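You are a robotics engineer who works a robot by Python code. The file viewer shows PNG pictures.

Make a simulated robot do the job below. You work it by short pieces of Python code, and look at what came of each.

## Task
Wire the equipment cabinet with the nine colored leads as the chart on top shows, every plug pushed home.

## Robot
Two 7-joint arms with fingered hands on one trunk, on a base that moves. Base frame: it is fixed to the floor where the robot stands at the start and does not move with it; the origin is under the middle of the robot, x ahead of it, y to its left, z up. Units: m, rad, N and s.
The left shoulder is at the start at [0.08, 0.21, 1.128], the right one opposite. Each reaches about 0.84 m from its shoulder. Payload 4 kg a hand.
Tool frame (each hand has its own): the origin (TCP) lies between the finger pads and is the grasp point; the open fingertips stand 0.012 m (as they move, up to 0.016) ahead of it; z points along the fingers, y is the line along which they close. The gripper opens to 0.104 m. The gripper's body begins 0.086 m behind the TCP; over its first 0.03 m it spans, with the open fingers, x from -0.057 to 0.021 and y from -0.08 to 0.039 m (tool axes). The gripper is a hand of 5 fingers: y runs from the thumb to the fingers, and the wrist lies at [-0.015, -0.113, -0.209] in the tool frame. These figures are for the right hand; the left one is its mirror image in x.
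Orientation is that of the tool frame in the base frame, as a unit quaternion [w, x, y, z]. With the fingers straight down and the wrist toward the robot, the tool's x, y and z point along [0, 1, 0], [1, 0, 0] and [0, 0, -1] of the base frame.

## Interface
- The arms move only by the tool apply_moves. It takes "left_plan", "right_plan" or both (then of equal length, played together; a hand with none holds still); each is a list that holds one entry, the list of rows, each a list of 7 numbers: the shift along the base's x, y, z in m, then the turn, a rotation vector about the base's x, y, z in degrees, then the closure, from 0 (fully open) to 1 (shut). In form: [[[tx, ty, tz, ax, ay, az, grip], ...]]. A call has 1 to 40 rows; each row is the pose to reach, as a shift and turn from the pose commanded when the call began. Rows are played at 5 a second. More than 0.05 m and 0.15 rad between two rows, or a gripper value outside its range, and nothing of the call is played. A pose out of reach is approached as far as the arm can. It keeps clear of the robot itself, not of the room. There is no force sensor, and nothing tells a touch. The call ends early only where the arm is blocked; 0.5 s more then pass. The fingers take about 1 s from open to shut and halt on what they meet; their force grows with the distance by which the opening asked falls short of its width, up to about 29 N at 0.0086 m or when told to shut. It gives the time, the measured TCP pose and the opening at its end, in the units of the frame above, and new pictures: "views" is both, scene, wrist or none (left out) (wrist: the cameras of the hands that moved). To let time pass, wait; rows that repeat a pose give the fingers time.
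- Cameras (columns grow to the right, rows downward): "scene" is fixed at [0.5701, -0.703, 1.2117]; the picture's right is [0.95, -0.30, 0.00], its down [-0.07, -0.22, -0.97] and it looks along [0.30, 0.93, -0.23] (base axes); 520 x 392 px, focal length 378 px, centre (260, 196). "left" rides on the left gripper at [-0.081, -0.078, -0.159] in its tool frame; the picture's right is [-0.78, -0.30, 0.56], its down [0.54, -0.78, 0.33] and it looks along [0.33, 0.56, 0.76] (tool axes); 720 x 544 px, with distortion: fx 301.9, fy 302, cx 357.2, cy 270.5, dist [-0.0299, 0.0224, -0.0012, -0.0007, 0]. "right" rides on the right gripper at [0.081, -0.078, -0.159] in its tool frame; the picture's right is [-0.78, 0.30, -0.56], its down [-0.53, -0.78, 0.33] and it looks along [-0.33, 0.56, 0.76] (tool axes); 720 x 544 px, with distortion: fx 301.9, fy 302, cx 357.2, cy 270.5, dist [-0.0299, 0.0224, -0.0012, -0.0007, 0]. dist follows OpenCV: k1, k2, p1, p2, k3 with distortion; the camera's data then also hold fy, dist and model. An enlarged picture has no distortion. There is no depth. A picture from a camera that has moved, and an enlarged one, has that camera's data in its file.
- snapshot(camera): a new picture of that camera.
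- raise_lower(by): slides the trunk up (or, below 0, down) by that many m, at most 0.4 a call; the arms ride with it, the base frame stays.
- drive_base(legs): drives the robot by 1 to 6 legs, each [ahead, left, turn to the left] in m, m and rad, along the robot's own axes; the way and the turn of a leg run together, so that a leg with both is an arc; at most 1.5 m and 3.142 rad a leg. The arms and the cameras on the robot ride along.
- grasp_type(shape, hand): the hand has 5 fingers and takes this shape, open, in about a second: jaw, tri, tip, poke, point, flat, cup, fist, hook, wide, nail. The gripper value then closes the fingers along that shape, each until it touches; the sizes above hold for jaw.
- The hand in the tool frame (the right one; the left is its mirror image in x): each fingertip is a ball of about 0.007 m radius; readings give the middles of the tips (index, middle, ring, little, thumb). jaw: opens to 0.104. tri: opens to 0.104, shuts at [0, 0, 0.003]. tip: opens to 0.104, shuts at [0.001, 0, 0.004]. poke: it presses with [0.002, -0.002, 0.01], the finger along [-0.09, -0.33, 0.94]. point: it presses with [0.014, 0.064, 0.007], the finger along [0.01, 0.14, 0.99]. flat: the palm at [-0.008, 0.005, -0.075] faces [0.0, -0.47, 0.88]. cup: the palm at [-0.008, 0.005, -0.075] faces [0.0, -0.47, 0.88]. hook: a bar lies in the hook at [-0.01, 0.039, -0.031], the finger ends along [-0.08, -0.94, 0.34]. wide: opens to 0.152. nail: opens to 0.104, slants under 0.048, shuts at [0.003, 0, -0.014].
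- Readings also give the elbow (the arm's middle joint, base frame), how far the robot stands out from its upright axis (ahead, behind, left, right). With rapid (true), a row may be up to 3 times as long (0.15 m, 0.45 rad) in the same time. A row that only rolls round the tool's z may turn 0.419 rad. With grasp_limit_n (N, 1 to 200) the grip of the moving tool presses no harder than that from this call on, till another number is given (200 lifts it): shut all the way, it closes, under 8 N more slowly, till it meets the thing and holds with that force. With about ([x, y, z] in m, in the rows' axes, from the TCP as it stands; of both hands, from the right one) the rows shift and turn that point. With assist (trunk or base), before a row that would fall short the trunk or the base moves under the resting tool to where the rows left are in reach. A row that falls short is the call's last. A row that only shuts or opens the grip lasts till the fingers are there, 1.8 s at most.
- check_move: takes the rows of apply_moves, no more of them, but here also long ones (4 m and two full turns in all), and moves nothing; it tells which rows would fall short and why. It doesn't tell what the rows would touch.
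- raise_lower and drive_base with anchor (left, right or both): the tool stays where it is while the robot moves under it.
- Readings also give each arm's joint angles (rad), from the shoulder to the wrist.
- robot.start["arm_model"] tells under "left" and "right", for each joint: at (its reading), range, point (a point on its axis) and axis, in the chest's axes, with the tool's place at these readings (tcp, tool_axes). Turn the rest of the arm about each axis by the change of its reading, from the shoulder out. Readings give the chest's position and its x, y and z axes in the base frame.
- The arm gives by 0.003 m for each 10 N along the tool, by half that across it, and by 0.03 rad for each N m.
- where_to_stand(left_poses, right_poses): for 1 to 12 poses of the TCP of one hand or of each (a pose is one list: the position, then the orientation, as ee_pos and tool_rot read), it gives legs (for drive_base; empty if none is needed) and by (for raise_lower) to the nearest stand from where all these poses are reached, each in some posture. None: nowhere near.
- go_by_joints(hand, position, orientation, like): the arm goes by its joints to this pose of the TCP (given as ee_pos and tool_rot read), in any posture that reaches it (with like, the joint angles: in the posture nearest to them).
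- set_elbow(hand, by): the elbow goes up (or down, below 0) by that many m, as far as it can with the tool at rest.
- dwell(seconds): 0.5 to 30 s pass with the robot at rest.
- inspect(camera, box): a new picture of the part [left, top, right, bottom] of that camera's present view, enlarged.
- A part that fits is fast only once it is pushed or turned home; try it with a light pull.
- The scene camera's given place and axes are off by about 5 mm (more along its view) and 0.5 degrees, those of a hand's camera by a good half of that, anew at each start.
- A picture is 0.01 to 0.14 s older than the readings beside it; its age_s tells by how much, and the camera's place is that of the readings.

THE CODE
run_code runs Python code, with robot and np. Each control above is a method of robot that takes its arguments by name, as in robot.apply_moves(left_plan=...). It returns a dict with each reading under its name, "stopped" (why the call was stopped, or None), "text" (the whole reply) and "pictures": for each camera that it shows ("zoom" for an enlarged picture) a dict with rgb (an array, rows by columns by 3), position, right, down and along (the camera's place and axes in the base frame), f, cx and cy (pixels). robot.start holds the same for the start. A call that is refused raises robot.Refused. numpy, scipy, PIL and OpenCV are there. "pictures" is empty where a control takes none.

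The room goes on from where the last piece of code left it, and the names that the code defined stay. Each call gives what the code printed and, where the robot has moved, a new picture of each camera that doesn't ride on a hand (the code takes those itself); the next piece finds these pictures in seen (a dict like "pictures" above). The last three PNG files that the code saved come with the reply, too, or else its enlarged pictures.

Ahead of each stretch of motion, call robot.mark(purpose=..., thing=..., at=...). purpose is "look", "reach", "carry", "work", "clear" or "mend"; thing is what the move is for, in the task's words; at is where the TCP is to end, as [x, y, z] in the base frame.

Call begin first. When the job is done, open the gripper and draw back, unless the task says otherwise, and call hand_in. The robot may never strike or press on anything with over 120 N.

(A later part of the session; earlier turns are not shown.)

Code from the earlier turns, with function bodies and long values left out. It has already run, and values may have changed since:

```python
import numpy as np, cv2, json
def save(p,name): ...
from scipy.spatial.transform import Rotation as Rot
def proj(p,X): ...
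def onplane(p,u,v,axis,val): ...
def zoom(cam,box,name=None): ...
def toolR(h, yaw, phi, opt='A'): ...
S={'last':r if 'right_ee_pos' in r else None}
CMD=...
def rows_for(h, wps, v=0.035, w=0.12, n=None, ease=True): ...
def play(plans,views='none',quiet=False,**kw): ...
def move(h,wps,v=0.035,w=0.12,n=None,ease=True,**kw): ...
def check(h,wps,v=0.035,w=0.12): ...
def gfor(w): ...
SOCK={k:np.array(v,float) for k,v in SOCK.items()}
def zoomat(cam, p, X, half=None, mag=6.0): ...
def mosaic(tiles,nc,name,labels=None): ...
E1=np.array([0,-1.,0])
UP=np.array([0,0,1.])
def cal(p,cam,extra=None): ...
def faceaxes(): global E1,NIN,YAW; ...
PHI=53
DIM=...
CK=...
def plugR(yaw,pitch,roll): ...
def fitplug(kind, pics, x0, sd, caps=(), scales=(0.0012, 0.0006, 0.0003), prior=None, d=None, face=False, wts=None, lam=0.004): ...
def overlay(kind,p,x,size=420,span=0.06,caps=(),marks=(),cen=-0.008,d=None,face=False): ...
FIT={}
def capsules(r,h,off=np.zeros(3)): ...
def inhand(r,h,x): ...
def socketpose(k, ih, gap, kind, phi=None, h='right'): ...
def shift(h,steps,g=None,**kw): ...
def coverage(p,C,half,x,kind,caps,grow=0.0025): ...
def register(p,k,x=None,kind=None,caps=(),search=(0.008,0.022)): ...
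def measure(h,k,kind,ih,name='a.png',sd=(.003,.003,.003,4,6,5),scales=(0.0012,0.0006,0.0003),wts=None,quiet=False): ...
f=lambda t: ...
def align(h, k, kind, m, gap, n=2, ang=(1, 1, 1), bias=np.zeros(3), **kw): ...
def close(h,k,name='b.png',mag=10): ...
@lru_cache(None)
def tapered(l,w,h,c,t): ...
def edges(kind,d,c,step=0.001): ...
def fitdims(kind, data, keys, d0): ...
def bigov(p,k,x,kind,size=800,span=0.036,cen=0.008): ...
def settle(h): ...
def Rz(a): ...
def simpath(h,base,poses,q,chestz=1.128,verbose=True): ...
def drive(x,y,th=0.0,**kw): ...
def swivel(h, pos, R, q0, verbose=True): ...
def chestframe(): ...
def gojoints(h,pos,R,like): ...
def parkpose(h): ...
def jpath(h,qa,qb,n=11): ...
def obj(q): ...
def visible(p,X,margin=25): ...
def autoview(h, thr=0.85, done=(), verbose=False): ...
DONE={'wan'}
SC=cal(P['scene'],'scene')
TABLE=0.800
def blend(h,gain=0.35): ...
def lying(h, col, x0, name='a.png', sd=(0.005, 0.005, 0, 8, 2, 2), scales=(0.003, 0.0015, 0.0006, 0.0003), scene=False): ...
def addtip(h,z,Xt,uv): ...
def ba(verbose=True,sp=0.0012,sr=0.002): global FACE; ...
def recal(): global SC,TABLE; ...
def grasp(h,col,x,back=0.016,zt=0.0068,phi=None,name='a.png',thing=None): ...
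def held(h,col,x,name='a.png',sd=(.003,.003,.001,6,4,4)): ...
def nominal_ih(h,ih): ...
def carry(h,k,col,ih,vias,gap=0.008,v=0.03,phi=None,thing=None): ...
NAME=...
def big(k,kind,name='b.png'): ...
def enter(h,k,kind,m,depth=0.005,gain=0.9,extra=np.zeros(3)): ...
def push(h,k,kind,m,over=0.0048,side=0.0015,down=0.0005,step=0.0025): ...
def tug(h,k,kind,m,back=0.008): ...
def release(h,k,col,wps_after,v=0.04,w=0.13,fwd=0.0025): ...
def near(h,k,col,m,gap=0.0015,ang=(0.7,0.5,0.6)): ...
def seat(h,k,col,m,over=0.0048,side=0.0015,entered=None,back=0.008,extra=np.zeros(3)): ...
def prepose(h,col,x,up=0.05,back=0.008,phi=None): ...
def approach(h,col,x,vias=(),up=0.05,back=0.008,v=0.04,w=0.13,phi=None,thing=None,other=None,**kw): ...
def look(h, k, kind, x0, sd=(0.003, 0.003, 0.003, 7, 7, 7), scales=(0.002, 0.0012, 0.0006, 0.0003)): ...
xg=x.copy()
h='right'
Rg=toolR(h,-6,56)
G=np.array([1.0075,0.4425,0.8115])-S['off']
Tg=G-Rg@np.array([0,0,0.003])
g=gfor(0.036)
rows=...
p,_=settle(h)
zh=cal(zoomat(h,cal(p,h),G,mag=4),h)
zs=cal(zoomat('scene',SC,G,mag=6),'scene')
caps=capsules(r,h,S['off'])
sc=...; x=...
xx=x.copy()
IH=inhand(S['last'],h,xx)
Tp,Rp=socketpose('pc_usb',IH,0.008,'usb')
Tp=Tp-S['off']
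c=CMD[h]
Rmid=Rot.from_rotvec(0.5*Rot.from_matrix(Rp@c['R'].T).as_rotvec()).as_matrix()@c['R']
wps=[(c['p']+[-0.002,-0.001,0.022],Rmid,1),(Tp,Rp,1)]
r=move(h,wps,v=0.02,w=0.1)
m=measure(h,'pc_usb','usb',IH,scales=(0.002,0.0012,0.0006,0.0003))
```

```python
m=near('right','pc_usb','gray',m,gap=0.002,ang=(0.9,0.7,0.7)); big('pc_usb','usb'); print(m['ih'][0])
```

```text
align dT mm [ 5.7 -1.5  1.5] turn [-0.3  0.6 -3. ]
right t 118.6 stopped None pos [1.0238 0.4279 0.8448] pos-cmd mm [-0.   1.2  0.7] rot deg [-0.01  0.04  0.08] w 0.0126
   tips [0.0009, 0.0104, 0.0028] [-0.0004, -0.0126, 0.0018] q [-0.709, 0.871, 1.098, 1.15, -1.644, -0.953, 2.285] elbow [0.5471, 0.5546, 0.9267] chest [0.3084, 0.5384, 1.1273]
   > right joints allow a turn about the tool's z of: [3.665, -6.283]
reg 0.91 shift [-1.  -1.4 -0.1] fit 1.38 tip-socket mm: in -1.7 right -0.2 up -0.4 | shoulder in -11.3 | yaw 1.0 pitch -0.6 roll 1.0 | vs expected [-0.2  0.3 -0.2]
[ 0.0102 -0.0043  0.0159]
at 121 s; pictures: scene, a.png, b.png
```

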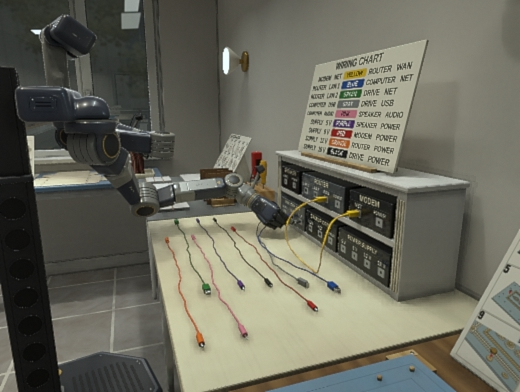

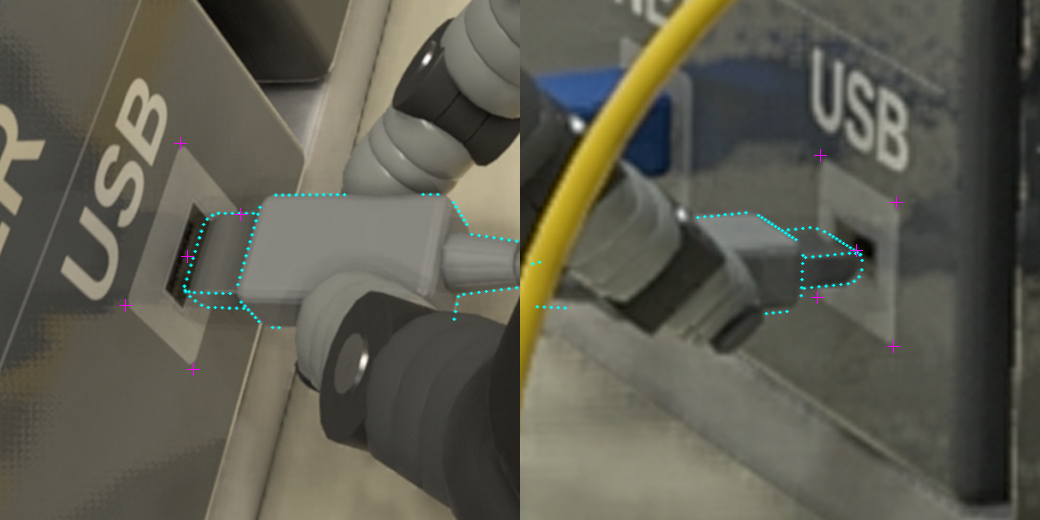

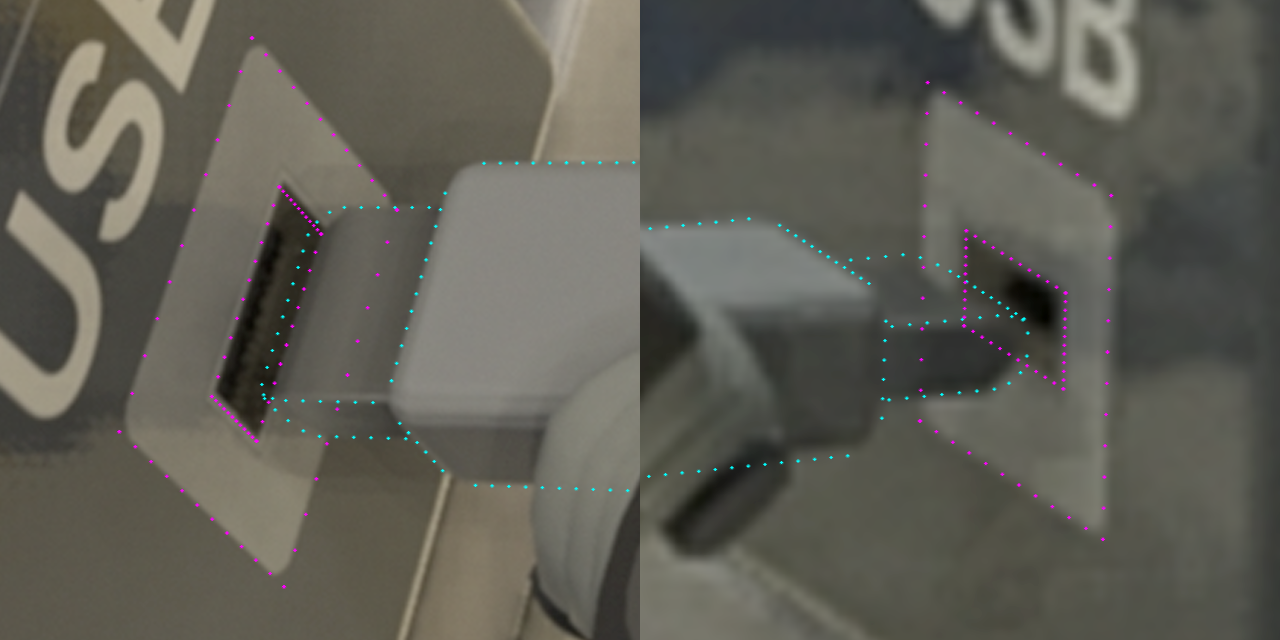

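```python
m['d'][2]*=0.3
m,ok=seat('right','pc_usb','gray',m,over=0.0045,side=0.001,back=0.007)
```

```text
right t 125.2 stopped None pos [1.0292 0.4269 0.8461] pos-cmd mm [-1.3  0.1  1.9] rot deg [-0.01  0.04  0.08] w 0.0126
   tips [0.0009, 0.0104, 0.0028] [-0.001, -0.0122, 0.0022] q [-0.684, 0.883, 1.086, 1.122, -1.651, -0.949, 2.293] elbow [0.5553, 0.5493, 0.9309] chest [0.3078, 0.5384, 1.1273]
   > right joints allow a turn about the tool's z of: [3.665, -6.283]
reg 0.90 shift [-1.4 -2.4  0.2] fit 1.41 tip-socket mm: in 4.5 right -0.2 up 0.1 | shoulder in -5.1 | yaw 2.4 pitch 0.3 roll -1.2 | vs expected [-0.9  0.5 -0. ]
right t 127.5 stopped None pos [1.0369 0.4273 0.8444] pos-cmd mm [-2.7 -0.9  0.7] rot deg [-0.21  0.2  -0.02] w 0.0131
   tips [0.0009, 0.0104, 0.0028] [-0.0028, -0.0097, 0.0005] q [-0.653, 0.895, 1.07, 1.075, -1.665, -0.951, 2.313] elbow [0.565, 0.5479, 0.9341] chest [0.3076, 0.5393, 1.1271]
   > right joints allow a turn about the tool's z of: [3.665, -6.283]
reg 0.90 shift [ 0.8 -1.3  1.1] fit 1.25 tip-socket mm: in 9.1 right -0.4 up 0.3 | shoulder in -0.4 | yaw 4.3 pitch 3.8 roll 0.2 | vs expected [ 0.1 -0.6  0.3]
right t 128.4 stopped None pos [1.0347 0.4284 0.845 ] pos-cmd mm [2.1 1.5 0.8] rot deg [-0.02 -0.07  0.33] w 0.0129
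   tips [0.0009, 0.0104, 0.0028] [-0.0008, -0.0111, 0.001] q [-0.672, 0.885, 1.075, 1.108, -1.649, -0.948, 2.299] elbow [0.5582, 0.5517, 0.9305] chest [0.3112, 0.5395, 1.1275]
   > right joints allow a turn about the tool's z of: [3.665, -6.283]
reg 0.91 shift [-0.8 -1.7  0.3] fit 1.17 tip-socket mm: in 8.6 right -1.3 up 1.3 | shoulder in -0.9 | yaw 7.2 pitch 5.3 roll -2.5 | vs expected [ 1.1  0.2 -0.2]
HOME
at 128 s; pictures: scene, a.png, b.png
```

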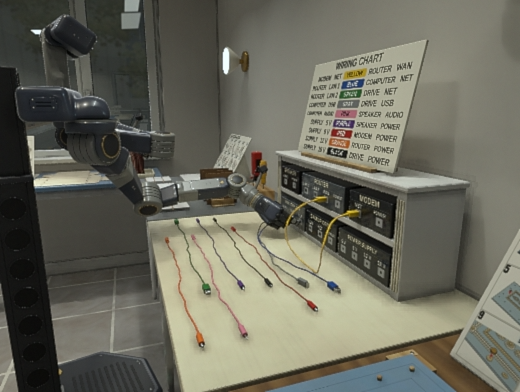

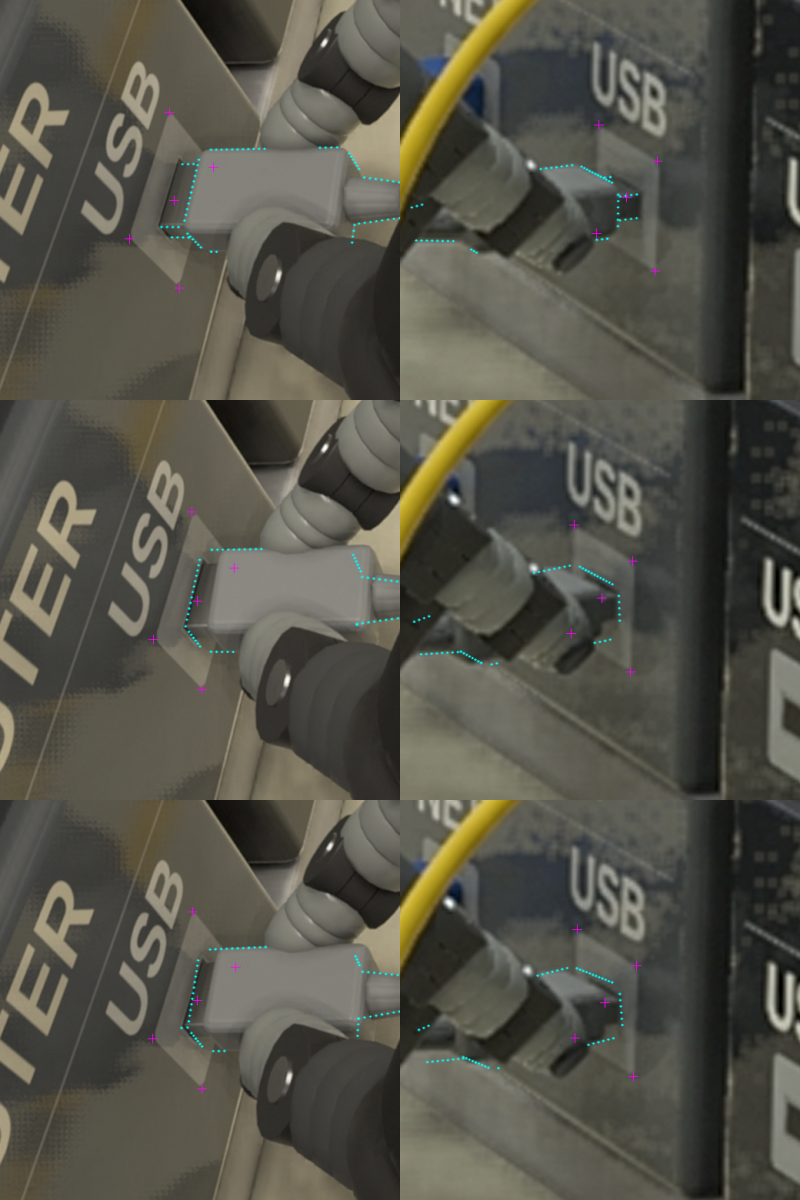

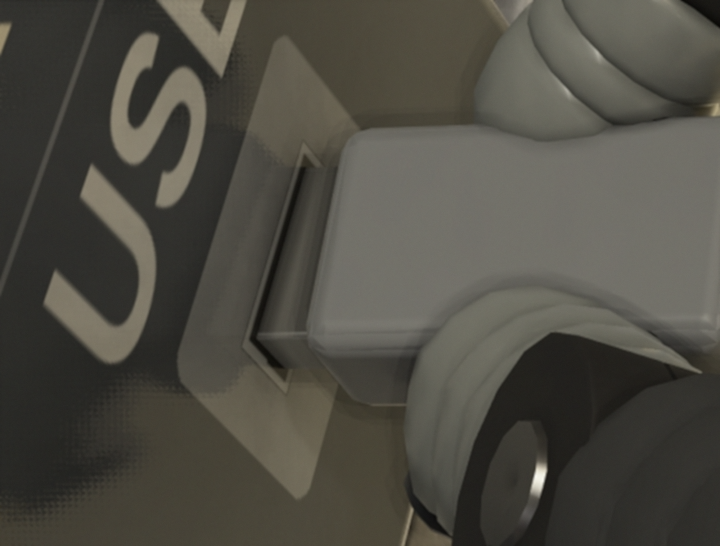

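```python
def depthscan(k,kind,m,shs=(0,-0.0015,-0.003,-0.0045,-0.006,-0.008),name='a.png'):
    # the plug is in the socket: try several depths and keep the best fit
    best=[]
    for sh in shs:
        x0=np.r_[SOCK[k]+NIN*sh,YAW,0,0]; sd=[.0008,.0008,.0008,5,4,3 if kind in('net','usb') else 0]
        x,sc=fitplug(kind,[m['zh'],m['zs']],x0,sd,m['caps'],face=True,scales=(0.0005,0.0003),lam=0.002); best.append((sc,x))
    best.sort(key=lambda a:-a[0]); print('depth scan',[('%.1f'%((x[:3]-SOCK[k])@NIN*1e3),'%.2f'%sc) for sc,x in best])
    x=best[0][1]; R=plugR(*x[3:]); m['x']=x; m['d']=x[:3]+R[:,0]*DIM[kind]['l']-SOCK[k]; xx=x.copy(); xx[:3]-=S['off']; m['ih']=inhand(S['last'],S['h'],xx)
    mid=(m['caps'][0][0]+m['caps'][1][0])/2
    print('  shoulder in %.1f right %.1f up %.1f'%((x[:3]-SOCK[k])@NIN*1e3,(x[:3]-SOCK[k])@E1*1e3,(x[2]-SOCK[k][2])*1e3),'yaw %.1f pitch %.1f roll %.1f'%(x[3]-YAW,x[4],x[5]),'pinch in plug axes',(R.T@(mid-x[:3])*1e3).round(1))
    m['tl']=[overlay(kind,z,x,size=520,span=0.07,caps=m['caps'],marks=[SOCK[k]+E1*a*0.012+UP*b*0.01 for a,b in((1,1),(1,-1),(-1,1),(-1,-1))],cen=-0.004,face=True) for z in(m['zh'],m['zs'])]
    if name: mosaic(m['tl'],2,name)
    return m
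S['h']='right'; m=depthscan('pc_usb','usb',m)
```

```text
depth scan [('-3.9', '1.45'), ('-3.9', '1.44'), ('-3.9', '1.43'), ('-3.9', '1.39'), ('-0.6', '1.24'), ('-0.5', '1.23')]
  shoulder in -3.9 right 0.5 up -0.2 yaw 4.0 pitch 0.6 roll -0.6 pinch in plug axes [-15.   -0.8   0.3]
at 128 s; pictures: a.png
```

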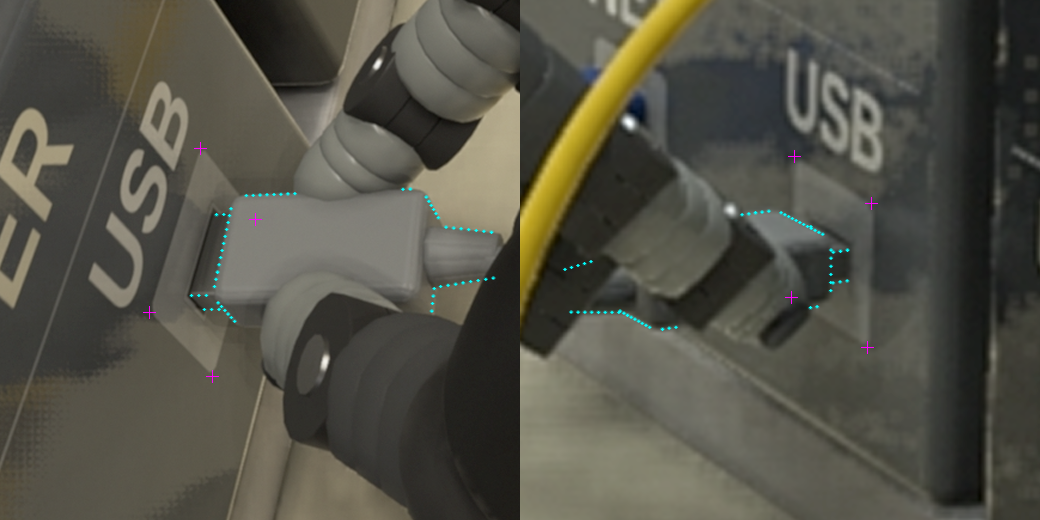

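```python
lat=-E1*0.002
robot.mark(purpose='work',thing='gray lead plug into COMPUTER USB',at=list(CMD[h]['p']+NIN*0.007))
r=shift(h,[NIN*0.002+lat*0.3,NIN*0.0025+lat*0.5,NIN*0.0025+lat*0.5,NIN*0.005+lat*0.7,NIN*0.007+lat,NIN*0.009+lat,NIN*0.0108+lat],grasp_limit_n=200); S['lat']=lat
settle(h); m=measure(h,'pc_usb','usb',m['ih'],name=None); m=depthscan('pc_usb','usb',m); z=close(h,'pc_usb')
```

```text
right t 130.1 stopped None pos [1.0391 0.4276 0.846 ] pos-cmd mm [-4.2 -1.7  1.8] rot deg [-0.05  0.3  -0.33] w 0.008
   tips [0.0017, 0.0097, 0.0042] [-0.0039, -0.0078, 0.0008] q [-0.644, 0.902, 1.059, 1.063, -1.667, -0.962, 2.32] elbow [0.5649, 0.5495, 0.9325] chest [0.3056, 0.5405, 1.1277]
   > right joints allow a turn about the tool's z of: [3.491, -6.283]
reg 0.91 shift [-0.2 -2.1  0.8] fit 1.38 tip-socket mm: in 6.0 right -0.4 up 0.2 | shoulder in -3.5 | yaw 6.6 pitch 1.6 roll -1.0 | vs expected [-2.6 -0.   0.2]
depth scan [('-3.7', '1.40'), ('-3.7', '1.40'), ('-3.5', '1.37'), ('-0.4', '1.17'), ('-0.5', '1.16'), ('-6.7', '1.02')]
  shoulder in -3.7 right 0.5 up 0.2 yaw 7.2 pitch 2.2 roll -0.1 pinch in plug axes [-12.8  -1.6  -1.1]
at 130 s; pictures: scene, a.png, b.png
```

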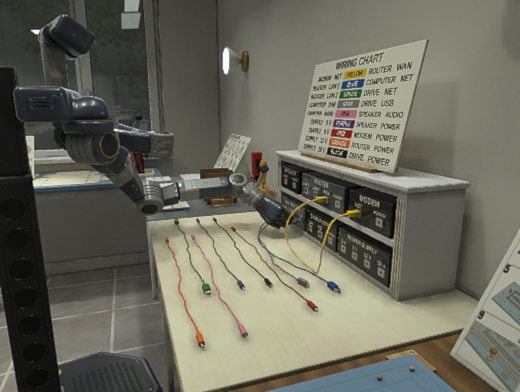

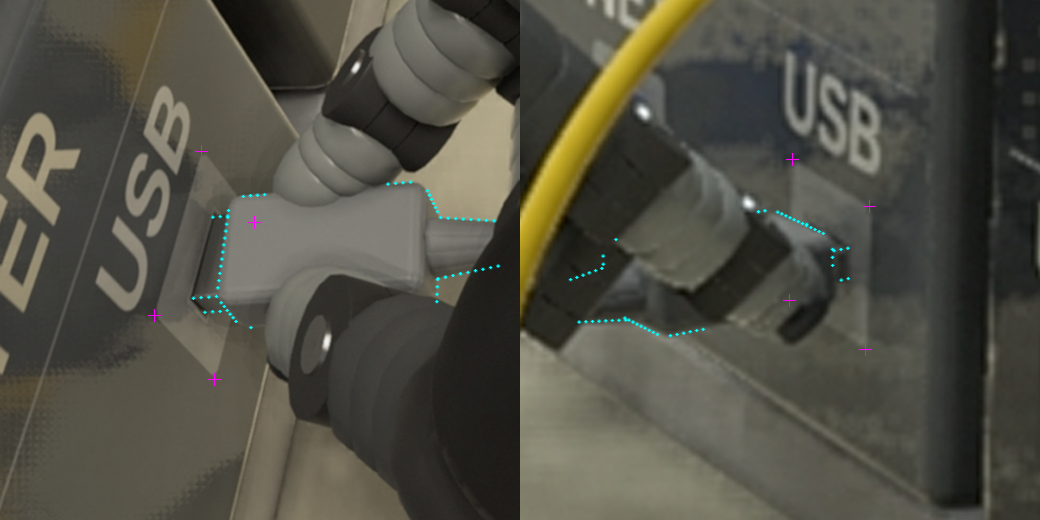

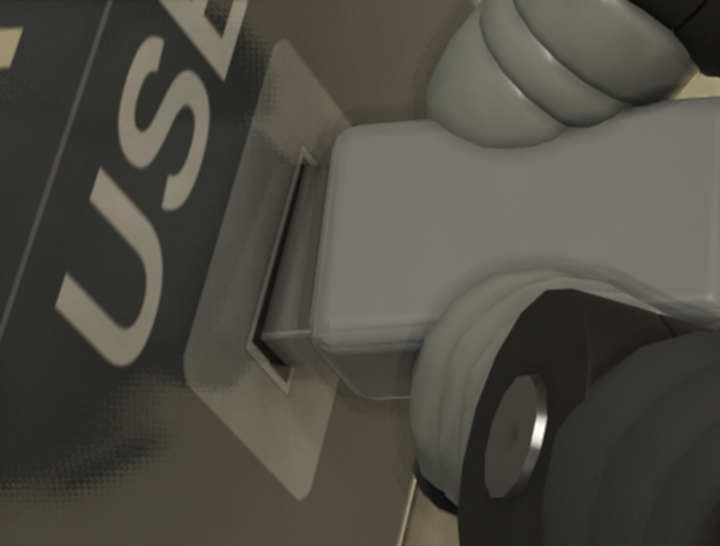

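```python
def tcpnow(h): return np.array(S['last'][h+'_ee_pos'])+S['off']
robot.mark(purpose='mend',thing='gray lead plug in COMPUTER USB',at=list(CMD[h]['p']-NIN*0.03))
lat=-S['lat']; r=play({h:[[float(a) for a in -NIN*0.004+lat*0.7]+[0,0,0,1.0],[float(a) for a in -NIN*0.0045+lat*0.7]+[0,0,0,gfor(0.026)]]},quiet=True)
c=CMD[h]; c['p']=0.5*(c['p']+np.array(r['right_ee_pos'])); Rg=toolR(h,YAW-2,38); Pn=SOCK['pc_usb']-NIN*(0.0037+0.0277+0.009)-S['off']
r=move(h,[(Pn-Rg@np.array([0,0,0.003]),Rg,gfor(0.024))],v=0.012,w=0.06)
m=look(h,'pc_usb','usb',m['x']); m=depthscan('pc_usb','usb',m)
```

```text
right t 132.6 stopped None pos [1.012  0.4306 0.8445] pos-cmd mm [ 1.   0.  -0.1] rot deg [-0.4  -0.06  0.09] w 0.0231
   tips [0.0006, 0.0171, 0.0033] [-0.0001, -0.0193, 0.0026] q [-0.764, 0.853, 1.134, 1.232, -1.593, -0.932, 2.143] elbow [0.5366, 0.556, 0.9251] chest [0.3078, 0.5402, 1.1271]
   > right joints allow a turn about the tool's z of: [3.665, -1.396]
reg 0.93 shift [-0.9 -1.6  0.1] fit 1.53 tip-socket mm: in 6.2 right -0.2 up 0.2 | shoulder in -3.4 | yaw 1.2 pitch 2.1 roll -1.4 | vs expected [1.  0.  0.4]
depth scan [('-3.4', '1.54'), ('-3.4', '1.53'), ('-3.4', '1.52'), ('-3.5', '1.47'), ('-0.7', '1.37'), ('-0.8', '1.37')]
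  shoulder in -3.4 right 0.0 up -0.1 yaw 1.2 pitch 2.1 roll -1.4 pinch in plug axes [-37.5   3.    1.4]
at 133 s; pictures: scene, a.png
```

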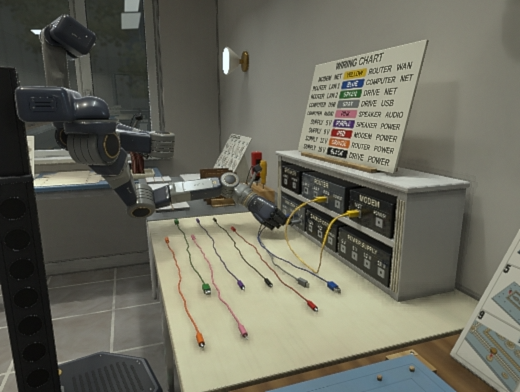

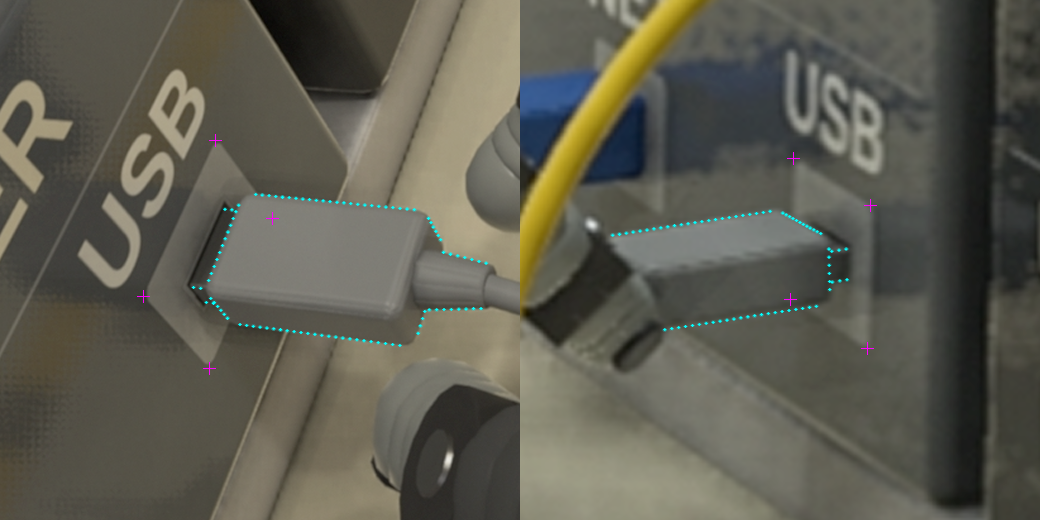

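```python
lat=E1*0.002-UP*0.0004
robot.mark(purpose='work',thing='gray lead plug into COMPUTER USB',at=list(CMD[h]['p']+NIN*0.008))
f=lambda v,g:[float(a) for a in v]+[0,0,0,g]
r=play({h:[f(lat,gfor(0.014)),f(lat,gfor(0.004))]+[f(lat+NIN*d_,gfor(0.004)) for d_ in(0.002,0.0045,0.007,0.009,0.0105)]},grasp_limit_n=12)
m=look(h,'pc_usb','usb',m['x']); m=depthscan('pc_usb','usb',m); z=close(h,'pc_usb')
```

```text
right t 135.1 stopped None pos [1.0165 0.4266 0.8452] pos-cmd mm [-5.1 -2.4  1. ] rot deg [-0.46  0.15 -0.57] w 0.005
   tips [0.0006, 0.0094, 0.004] [-0.0028, -0.0071, 0.0022] q [-0.73, 0.867, 1.121, 1.194, -1.607, -0.937, 2.155] elbow [0.5463, 0.5541, 0.9255] chest [0.3066, 0.5395, 1.1284]
   > right joints allow a turn about the tool's z of: [3.491, -1.396]
reg 0.91 shift [-1.2 -2.2  0.1] fit 1.42 tip-socket mm: in 6.5 right -0.3 up 0.3 | shoulder in -3.0 | yaw 6.4 pitch 4.6 roll -2.5 | vs expected [ 0.8 -0.2 -0.4]
depth scan [('-2.9', '1.41'), ('-2.9', '1.41'), ('-3.0', '1.41'), ('-3.0', '1.38'), ('0.2', '1.34'), ('-7.7', '0.95')]
  shoulder in -2.9 right 0.8 up -0.5 yaw 6.2 pitch 4.4 roll -2.1 pinch in plug axes [-33.5  -0.    0.5]
at 135 s; pictures: scene, a.png, b.png
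```

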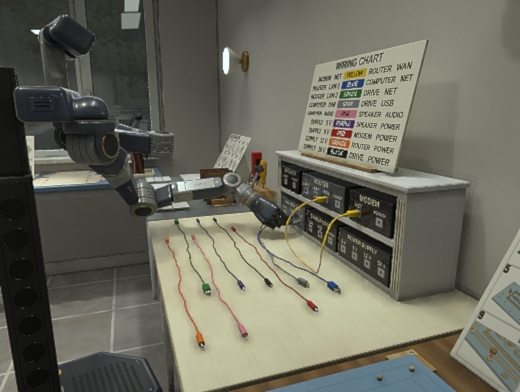

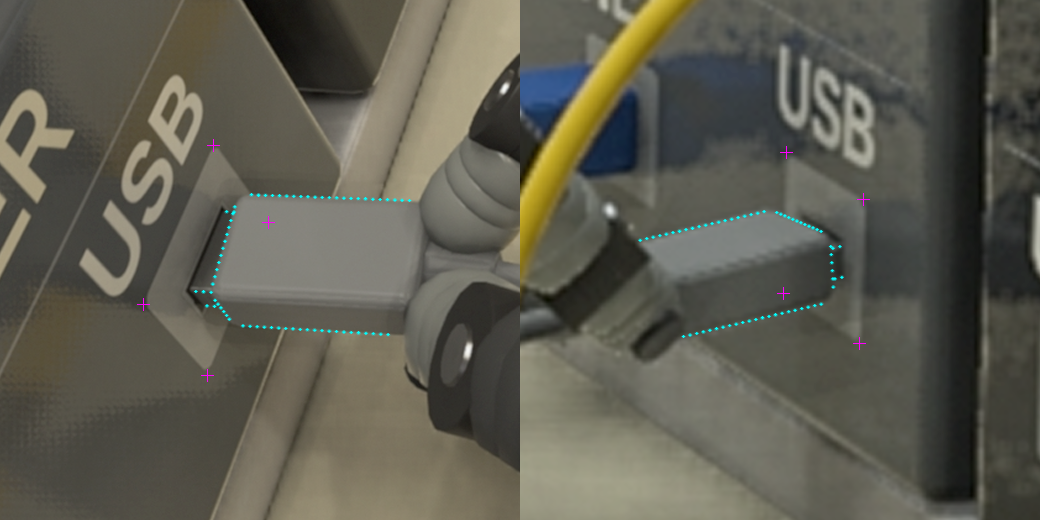

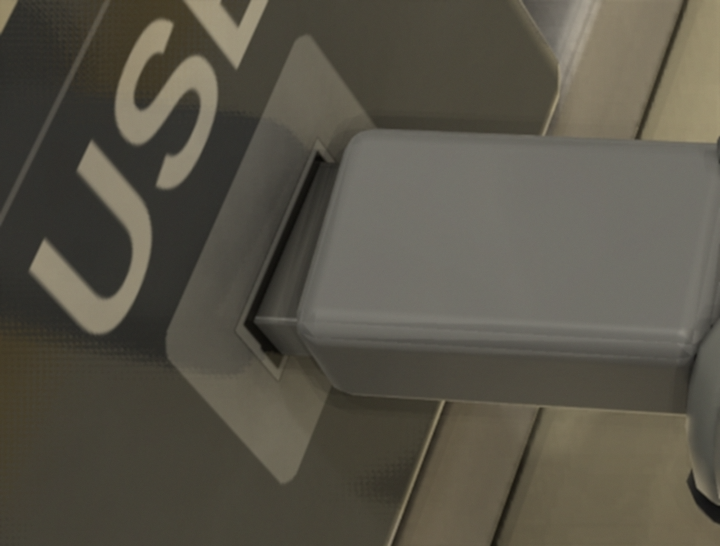

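```python
lat=-E1*0.0055+UP*0.0028
r=play({h:[f(lat*a,gfor(0.004)) for a in(0.33,0.66,1,1)]})
m=look(h,'pc_usb','usb',m['x']); m=depthscan('pc_usb','usb',m); z=close(h,'pc_usb')
```

```text
right t 136.4 stopped None pos [1.0182 0.4324 0.847 ] pos-cmd mm [-3.1 -2.1  0. ] rot deg [-0.36  0.15 -0.52] w 0.0039
   tips [0.0009, 0.0106, 0.0039] [-0.0006, -0.008, 0.0032] q [-0.733, 0.874, 1.11, 1.187, -1.614, -0.949, 2.162] elbow [0.5454, 0.5536, 0.9267] chest [0.3073, 0.5395, 1.1269]
   > right joints allow a turn about the tool's z of: [3.491, -1.396]
reg 0.93 shift [-0.3 -1.   0.3] fit 1.36 tip-socket mm: in 8.7 right -0.1 up 0.3 | shoulder in -0.9 | yaw -1.2 pitch 0.7 roll -3.2 | vs expected [1.  0.1 0.6]
depth scan [('-0.9', '1.37'), ('-0.9', '1.37'), ('-0.9', '1.35'), ('-1.0', '1.33'), ('-5.7', '1.09'), ('-6.8', '1.05')]
  shoulder in -0.9 right -0.4 up 0.2 yaw -1.2 pitch 0.9 roll -3.0 pinch in plug axes [-33.2   0.1   1.9]
at 136 s; pictures: scene, a.png, b.png
```

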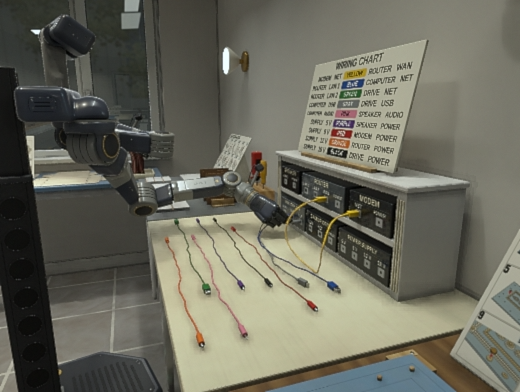

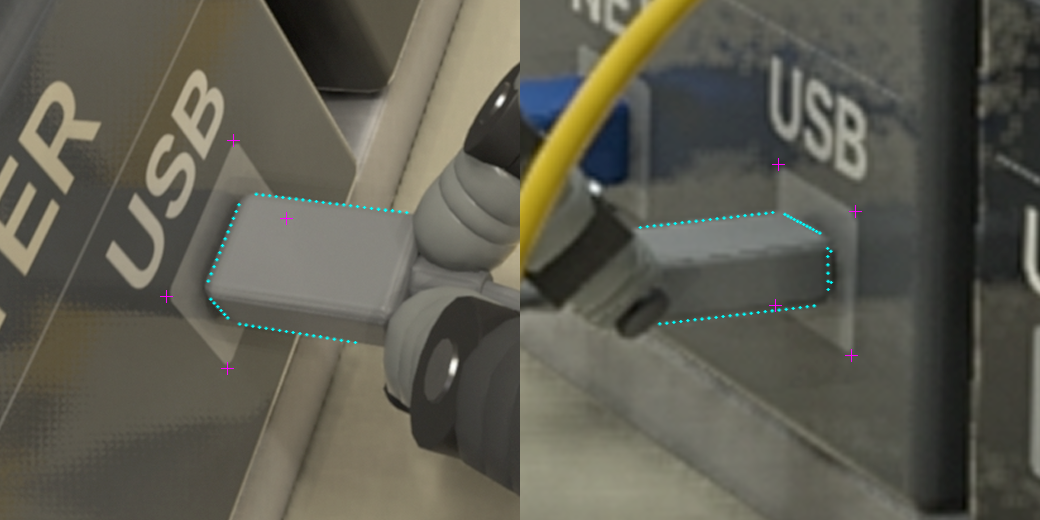

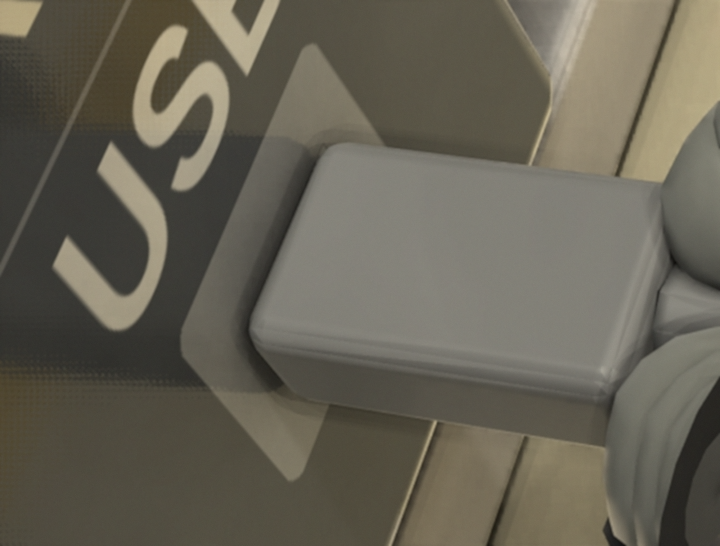

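```python
r=play({h:[f(NIN*a-E1*a*0.2,gfor(0.004)) for a in(0.0013,0.0026,0.0026)]})
m=look(h,'pc_usb','usb',m['x']); m=depthscan('pc_usb','usb',m); z=close(h,'pc_usb')
```

```text
right t 137.3 stopped None pos [1.0198 0.4319 0.8483] pos-cmd mm [-4.1 -3.3  1.3] rot deg [-0.41  0.2  -0.68] w 0.0024
   tips [0.0009, 0.0106, 0.0039] [-0.0014, -0.0066, 0.0035] q [-0.726, 0.878, 1.107, 1.176, -1.618, -0.953, 2.169] elbow [0.5472, 0.5547, 0.9302] chest [0.3058, 0.5397, 1.1274]
   > right joints allow a turn about the tool's z of: [3.491, -1.396]
reg 0.91 shift [-1.1 -0.6 -0.4] fit 1.38 tip-socket mm: in 9.3 right -0.0 up 0.1 | shoulder in -0.3 | yaw -0.3 pitch 0.7 roll -2.7 | vs expected [ 1.4 -0.6  0.5]
depth scan [('-0.3', '1.38'), ('-0.3', '1.37'), ('-0.3', '1.35'), ('-0.3', '1.31'), ('-5.4', '1.06'), ('-7.6', '1.02')]
  shoulder in -0.3 right -0.1 up 0.1 yaw 0.0 pitch 0.9 roll -2.5 pinch in plug axes [-32.4  -0.5   0.8]
at 137 s; pictures: scene, a.png, b.png
```

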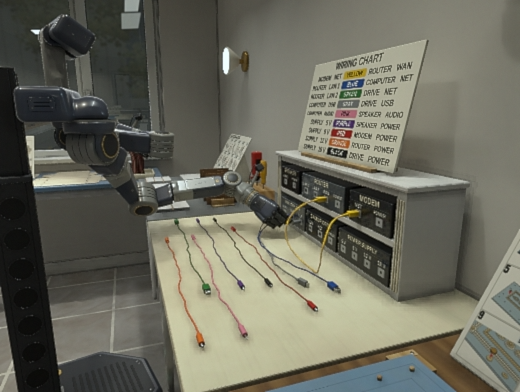

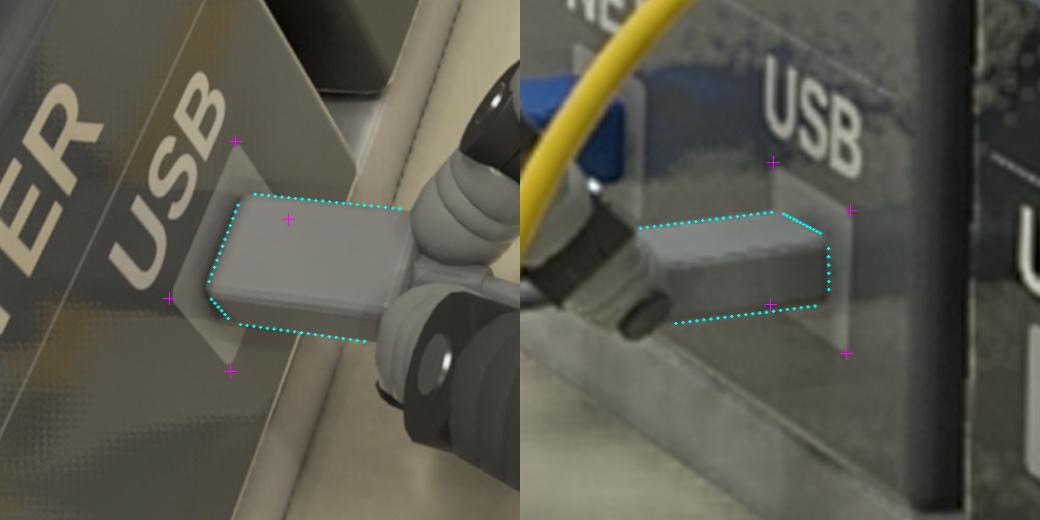

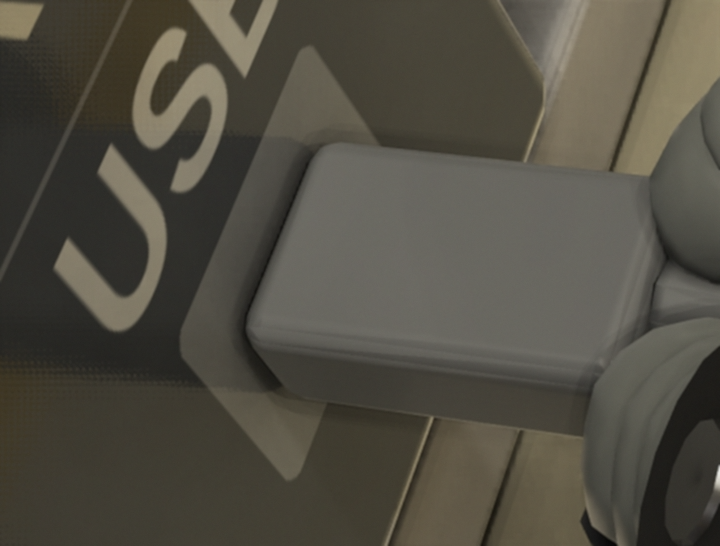

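```python
def release(h,k,col,wps_after,v=0.04,w=0.13,unload=None,g=None):
    kind=CK[col]; c=CMD[h]; g=g or gfor(DIM[kind]['W']+0.012); end=wps_after[-1][0]; u=NIN*0.0025 if unload is None else unload
    robot.mark(purpose='clear',thing='%s lead plug in %s'%(col,NAME[k]),at=[float(a) for a in end])
    c0=dict(c); c['p']=c['p']+u; c['g']=g; T=c['p']
    rows=rows_for(h,[(T-NIN*0.016+UP*0.022,c['R'],g),(T-NIN*0.06+UP*0.07,c['R'],g)]+[(p_,R_,gfor(0.03)) for p_,R_ in wps_after],v=v,w=w); c.update(c0)
    rows=[list(u)+[0,0,0,c['g'] if u@NIN<0 else g],list(u)+[0,0,0,g]]+[list(np.array(r_[:3])+u)+r_[3:] for r_ in rows]; rows=[[float(a) for a in r_] for r_ in rows]
    rr=robot.check_move(**{h+'_plan':[rows]})
    if 'every row is in reach' not in rr['text']: print(rr['text']); return None
    r=play({h:rows}); blend(h,0.6); DONE.add(k); return r
r=release('right','pc_usb','gray',[parkpose('right')],unload=-NIN*0.006+E1*0.004-UP*0.001)
settle('right'); vn,p=autoview('right',done=DONE); print(vn); save(p,'a.png'); PR=p
z=zoom('scene',[235,190,355,320],'b.png')
```

```text
right t 141.0 stopped None pos [0.8496 0.2567 1.0103] pos-cmd mm [-0.   0.6  0.3] rot deg [-0.12 -0.21 -0.04] w 0.029
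   tips [0.0003, 0.0221, 0.0035] [-0.0005, -0.0229, 0.0032] q [-0.255, 1.009, 1.22, 2.222, -0.26, -1.695, 0.145] elbow [0.6501, 0.5006, 0.9631] chest [0.3094, 0.5393, 1.1273]
   > right joints allow a turn about the tool's z of: [2.443, -4.189]
V6
at 141 s; pictures: scene, a.png, b.png
```

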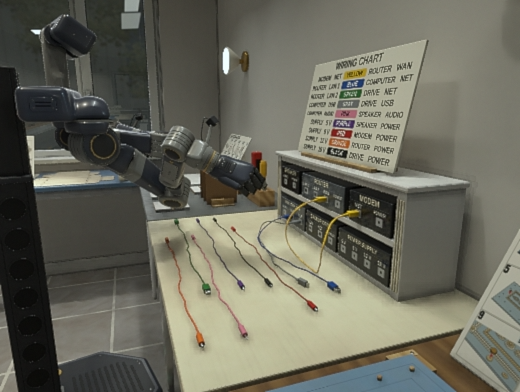

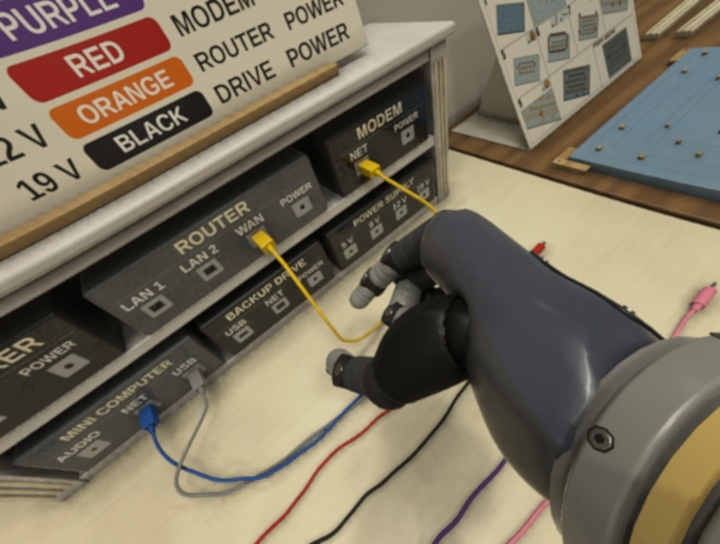

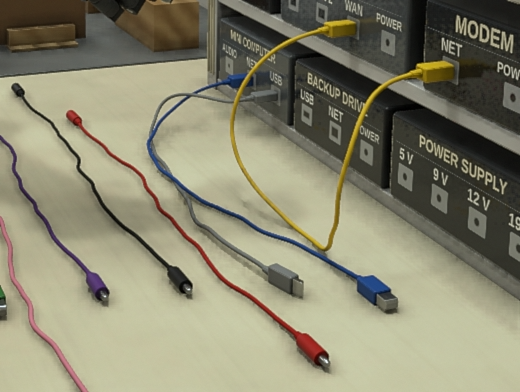

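```python
def scenefit(col,uv,yaw,z=None,name=None,sd=(.006,.006,0,15,0,0),tries=(-15,0,15)):
    kind=CK[col]; zc=TABLE+DIM[kind]['H']/2 if z is None else z; X=onplane(SC,*uv,2,zc); zs=cal(zoomat('scene',SC,X,mag=6),'scene'); out=[]
    for dy in tries:
        x0=np.r_[X+0.012*plugR(yaw+dy,0,0)[:,0],yaw+dy,0,0]; out.append(fitplug(kind,[zs],x0,sd,scales=(0.003,0.0015,0.0006,0.0003)))
    x,sc=max(out,key=lambda a:a[1]); print(col,x,'%.2f'%sc); S['ov']=overlay(kind,zs,x,size=400,span=0.07); return x
def zuv(z,u,v): return proj(SC,onplane(cal(z,'scene'),u,v,2,0.805))[0]
FIT['grayR']=scenefit('gray',zuv(z,283,278),-68); t1=S['ov']; FIT['blueR']=scenefit('blue',zuv(z,373,289),-82); mosaic([t1,S['ov']],2,'b.png')
robot.mark(purpose='reach',thing='gray lead, right plug',at=[float(a) for a in FIT['grayR'][:3]])
r=drive(0.32,0.24,np.radians(-15))
x=approach('left','gray',FIT['grayR'],vias=[([0.875,0.20,0.97],toolR('left',-55,48))],thing='gray lead, right plug'); save(S['ly']['p'],'c.png')
```

```text
gray [  0.9144   0.0638   0.8045 -69.7472   0.       0.    ] 0.71
blue [  0.97     0.0158   0.8059 -86.2483   0.       0.    ] 1.15
base [0.3197, 0.2398, -0.265] None
left t 146.7 stopped None pos [0.8935 0.0818 0.8555] pos-cmd mm [-0.4  0.   0. ] rot deg [0.1  0.33 0.17] w 0.0272
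   tips [0.0004, 0.0225, 0.004] [-0.0001, -0.0229, 0.0029] q [-1.292, 1.187, 1.607, 1.576, -0.778, -0.737, 0.356] elbow [0.4389, 0.1415, 1.0182] chest [0.3236, 0.2383, 1.1294]
   > left joints allow a turn about the tool's z of: [3.84, -2.618]
gray lying [  0.9129   0.0523   0.8045 -71.3282  -0.0212  -0.3485] fit 0.63 moved [ -1.5 -11.4   0. ]
at 147 s; pictures: scene, b.png, a.png, c.png
```

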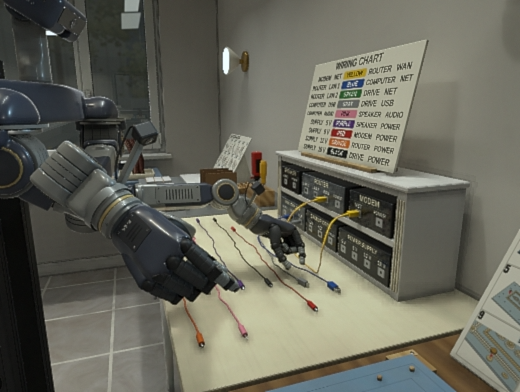

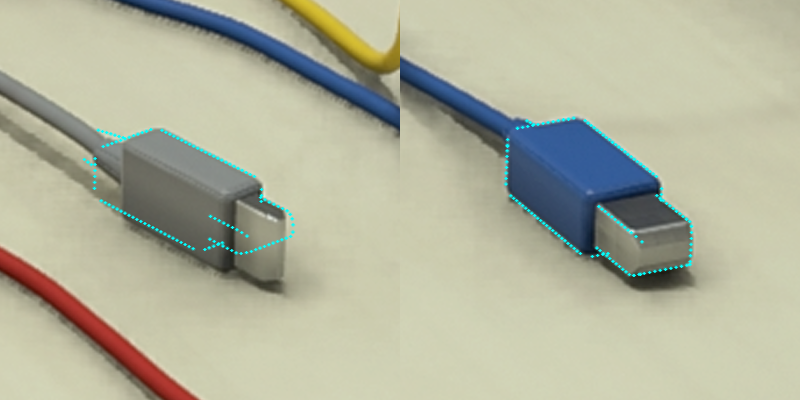

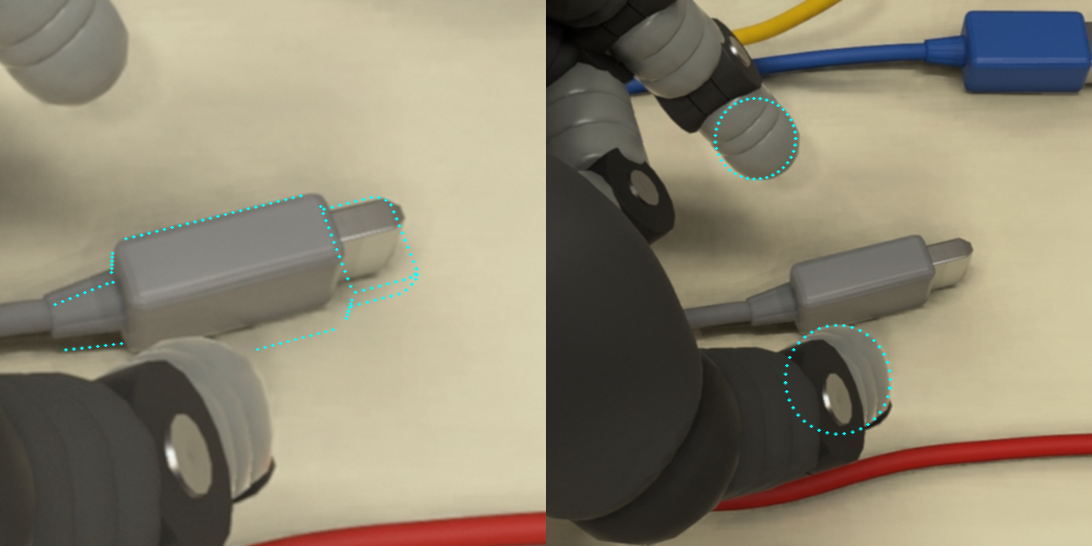

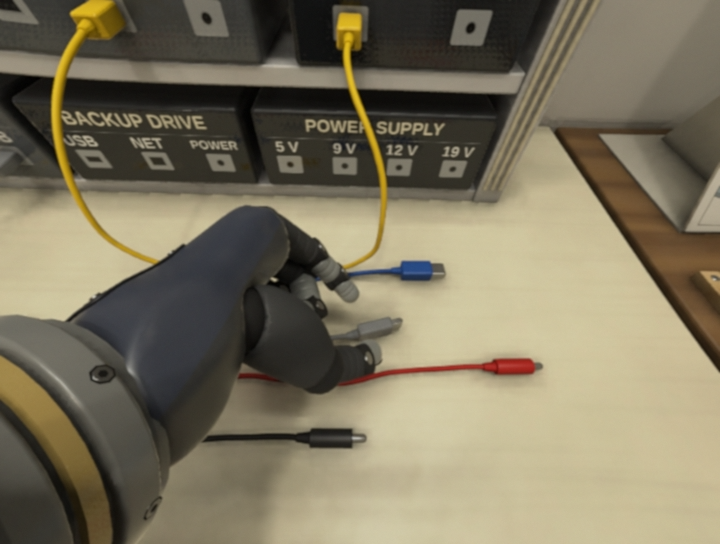

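```python
h='left'; S['h']=h; ly=S['ly']; zs=cal(zoomat('scene',SC,x[:3],mag=6),'scene')
x,sc=fitplug('usb',[ly['z'],zs],[0.913,0.054,TABLE+0.00785,-71,0,90],[.004,.004,.001,6,2,5],ly['caps'],scales=(0.002,0.001,0.0005,0.0003)); print(x,sc)
mosaic([overlay('usb',z_,x,size=450,span=0.07,caps=ly['caps']) for z_ in(ly['z'],zs)],2,'b.png')
Rg=toolR(h,x[3],PHI); a=plugR(x[3],0,0)[:,0]; yy=Rg[:,1]; G=x[:3]-0.015*a; g=gfor(0.03)
# thumb's inner side is 0.015 from the pinch's middle
P0=G+yy*(0.015-0.005-0.003); P0[2]=TABLE+0.0165; P1=P0+yy*0.0145; off=Rg@np.array([0,0,0.003])
robot.mark(purpose='mend',thing='gray lead plug, tip it flat',at=[float(v) for v in P1])
r=move(h,[(P0-off+[0,0,0.012],Rg,g),(P0-off,Rg,g),(P0-off+yy*0.007,Rg,g),(P1-off,Rg,g)],v=0.009)
x0=x.copy(); x0[:3]+=yy*0.0128; x0[5]=0
x2=lying(h,'gray',x0,sd=(.005,.005,0,8,2,6)); save(S['ly']['p'],'c.png')
```

```text
[  0.9131   0.0531   0.8064 -71.34    -1.0836  86.0497] 1.5132730444166729
left t 148.8 stopped None pos [0.9289 0.0742 0.8191] pos-cmd mm [ 0.8 -1.7  0.8] rot deg [-0.23  0.16  0.16] w 0.0272
   tips [0.0004, 0.0225, 0.004] [-0.0001, -0.0229, 0.0029] q [-1.148, 1.117, 1.585, 1.393, -0.684, -0.684, 0.319] elbow [0.4783, 0.1543, 0.9982] chest [0.3238, 0.2384, 1.1294]
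   > left joints allow a turn about the tool's z of: [3.316, -2.443]
gray lying [  0.9243   0.0543   0.8045 -71.1636  -4.3523   3.4558] fit 0.84 moved [-1.  -2.9  0. ]
at 149 s; pictures: scene, b.png, a.png, c.png
```

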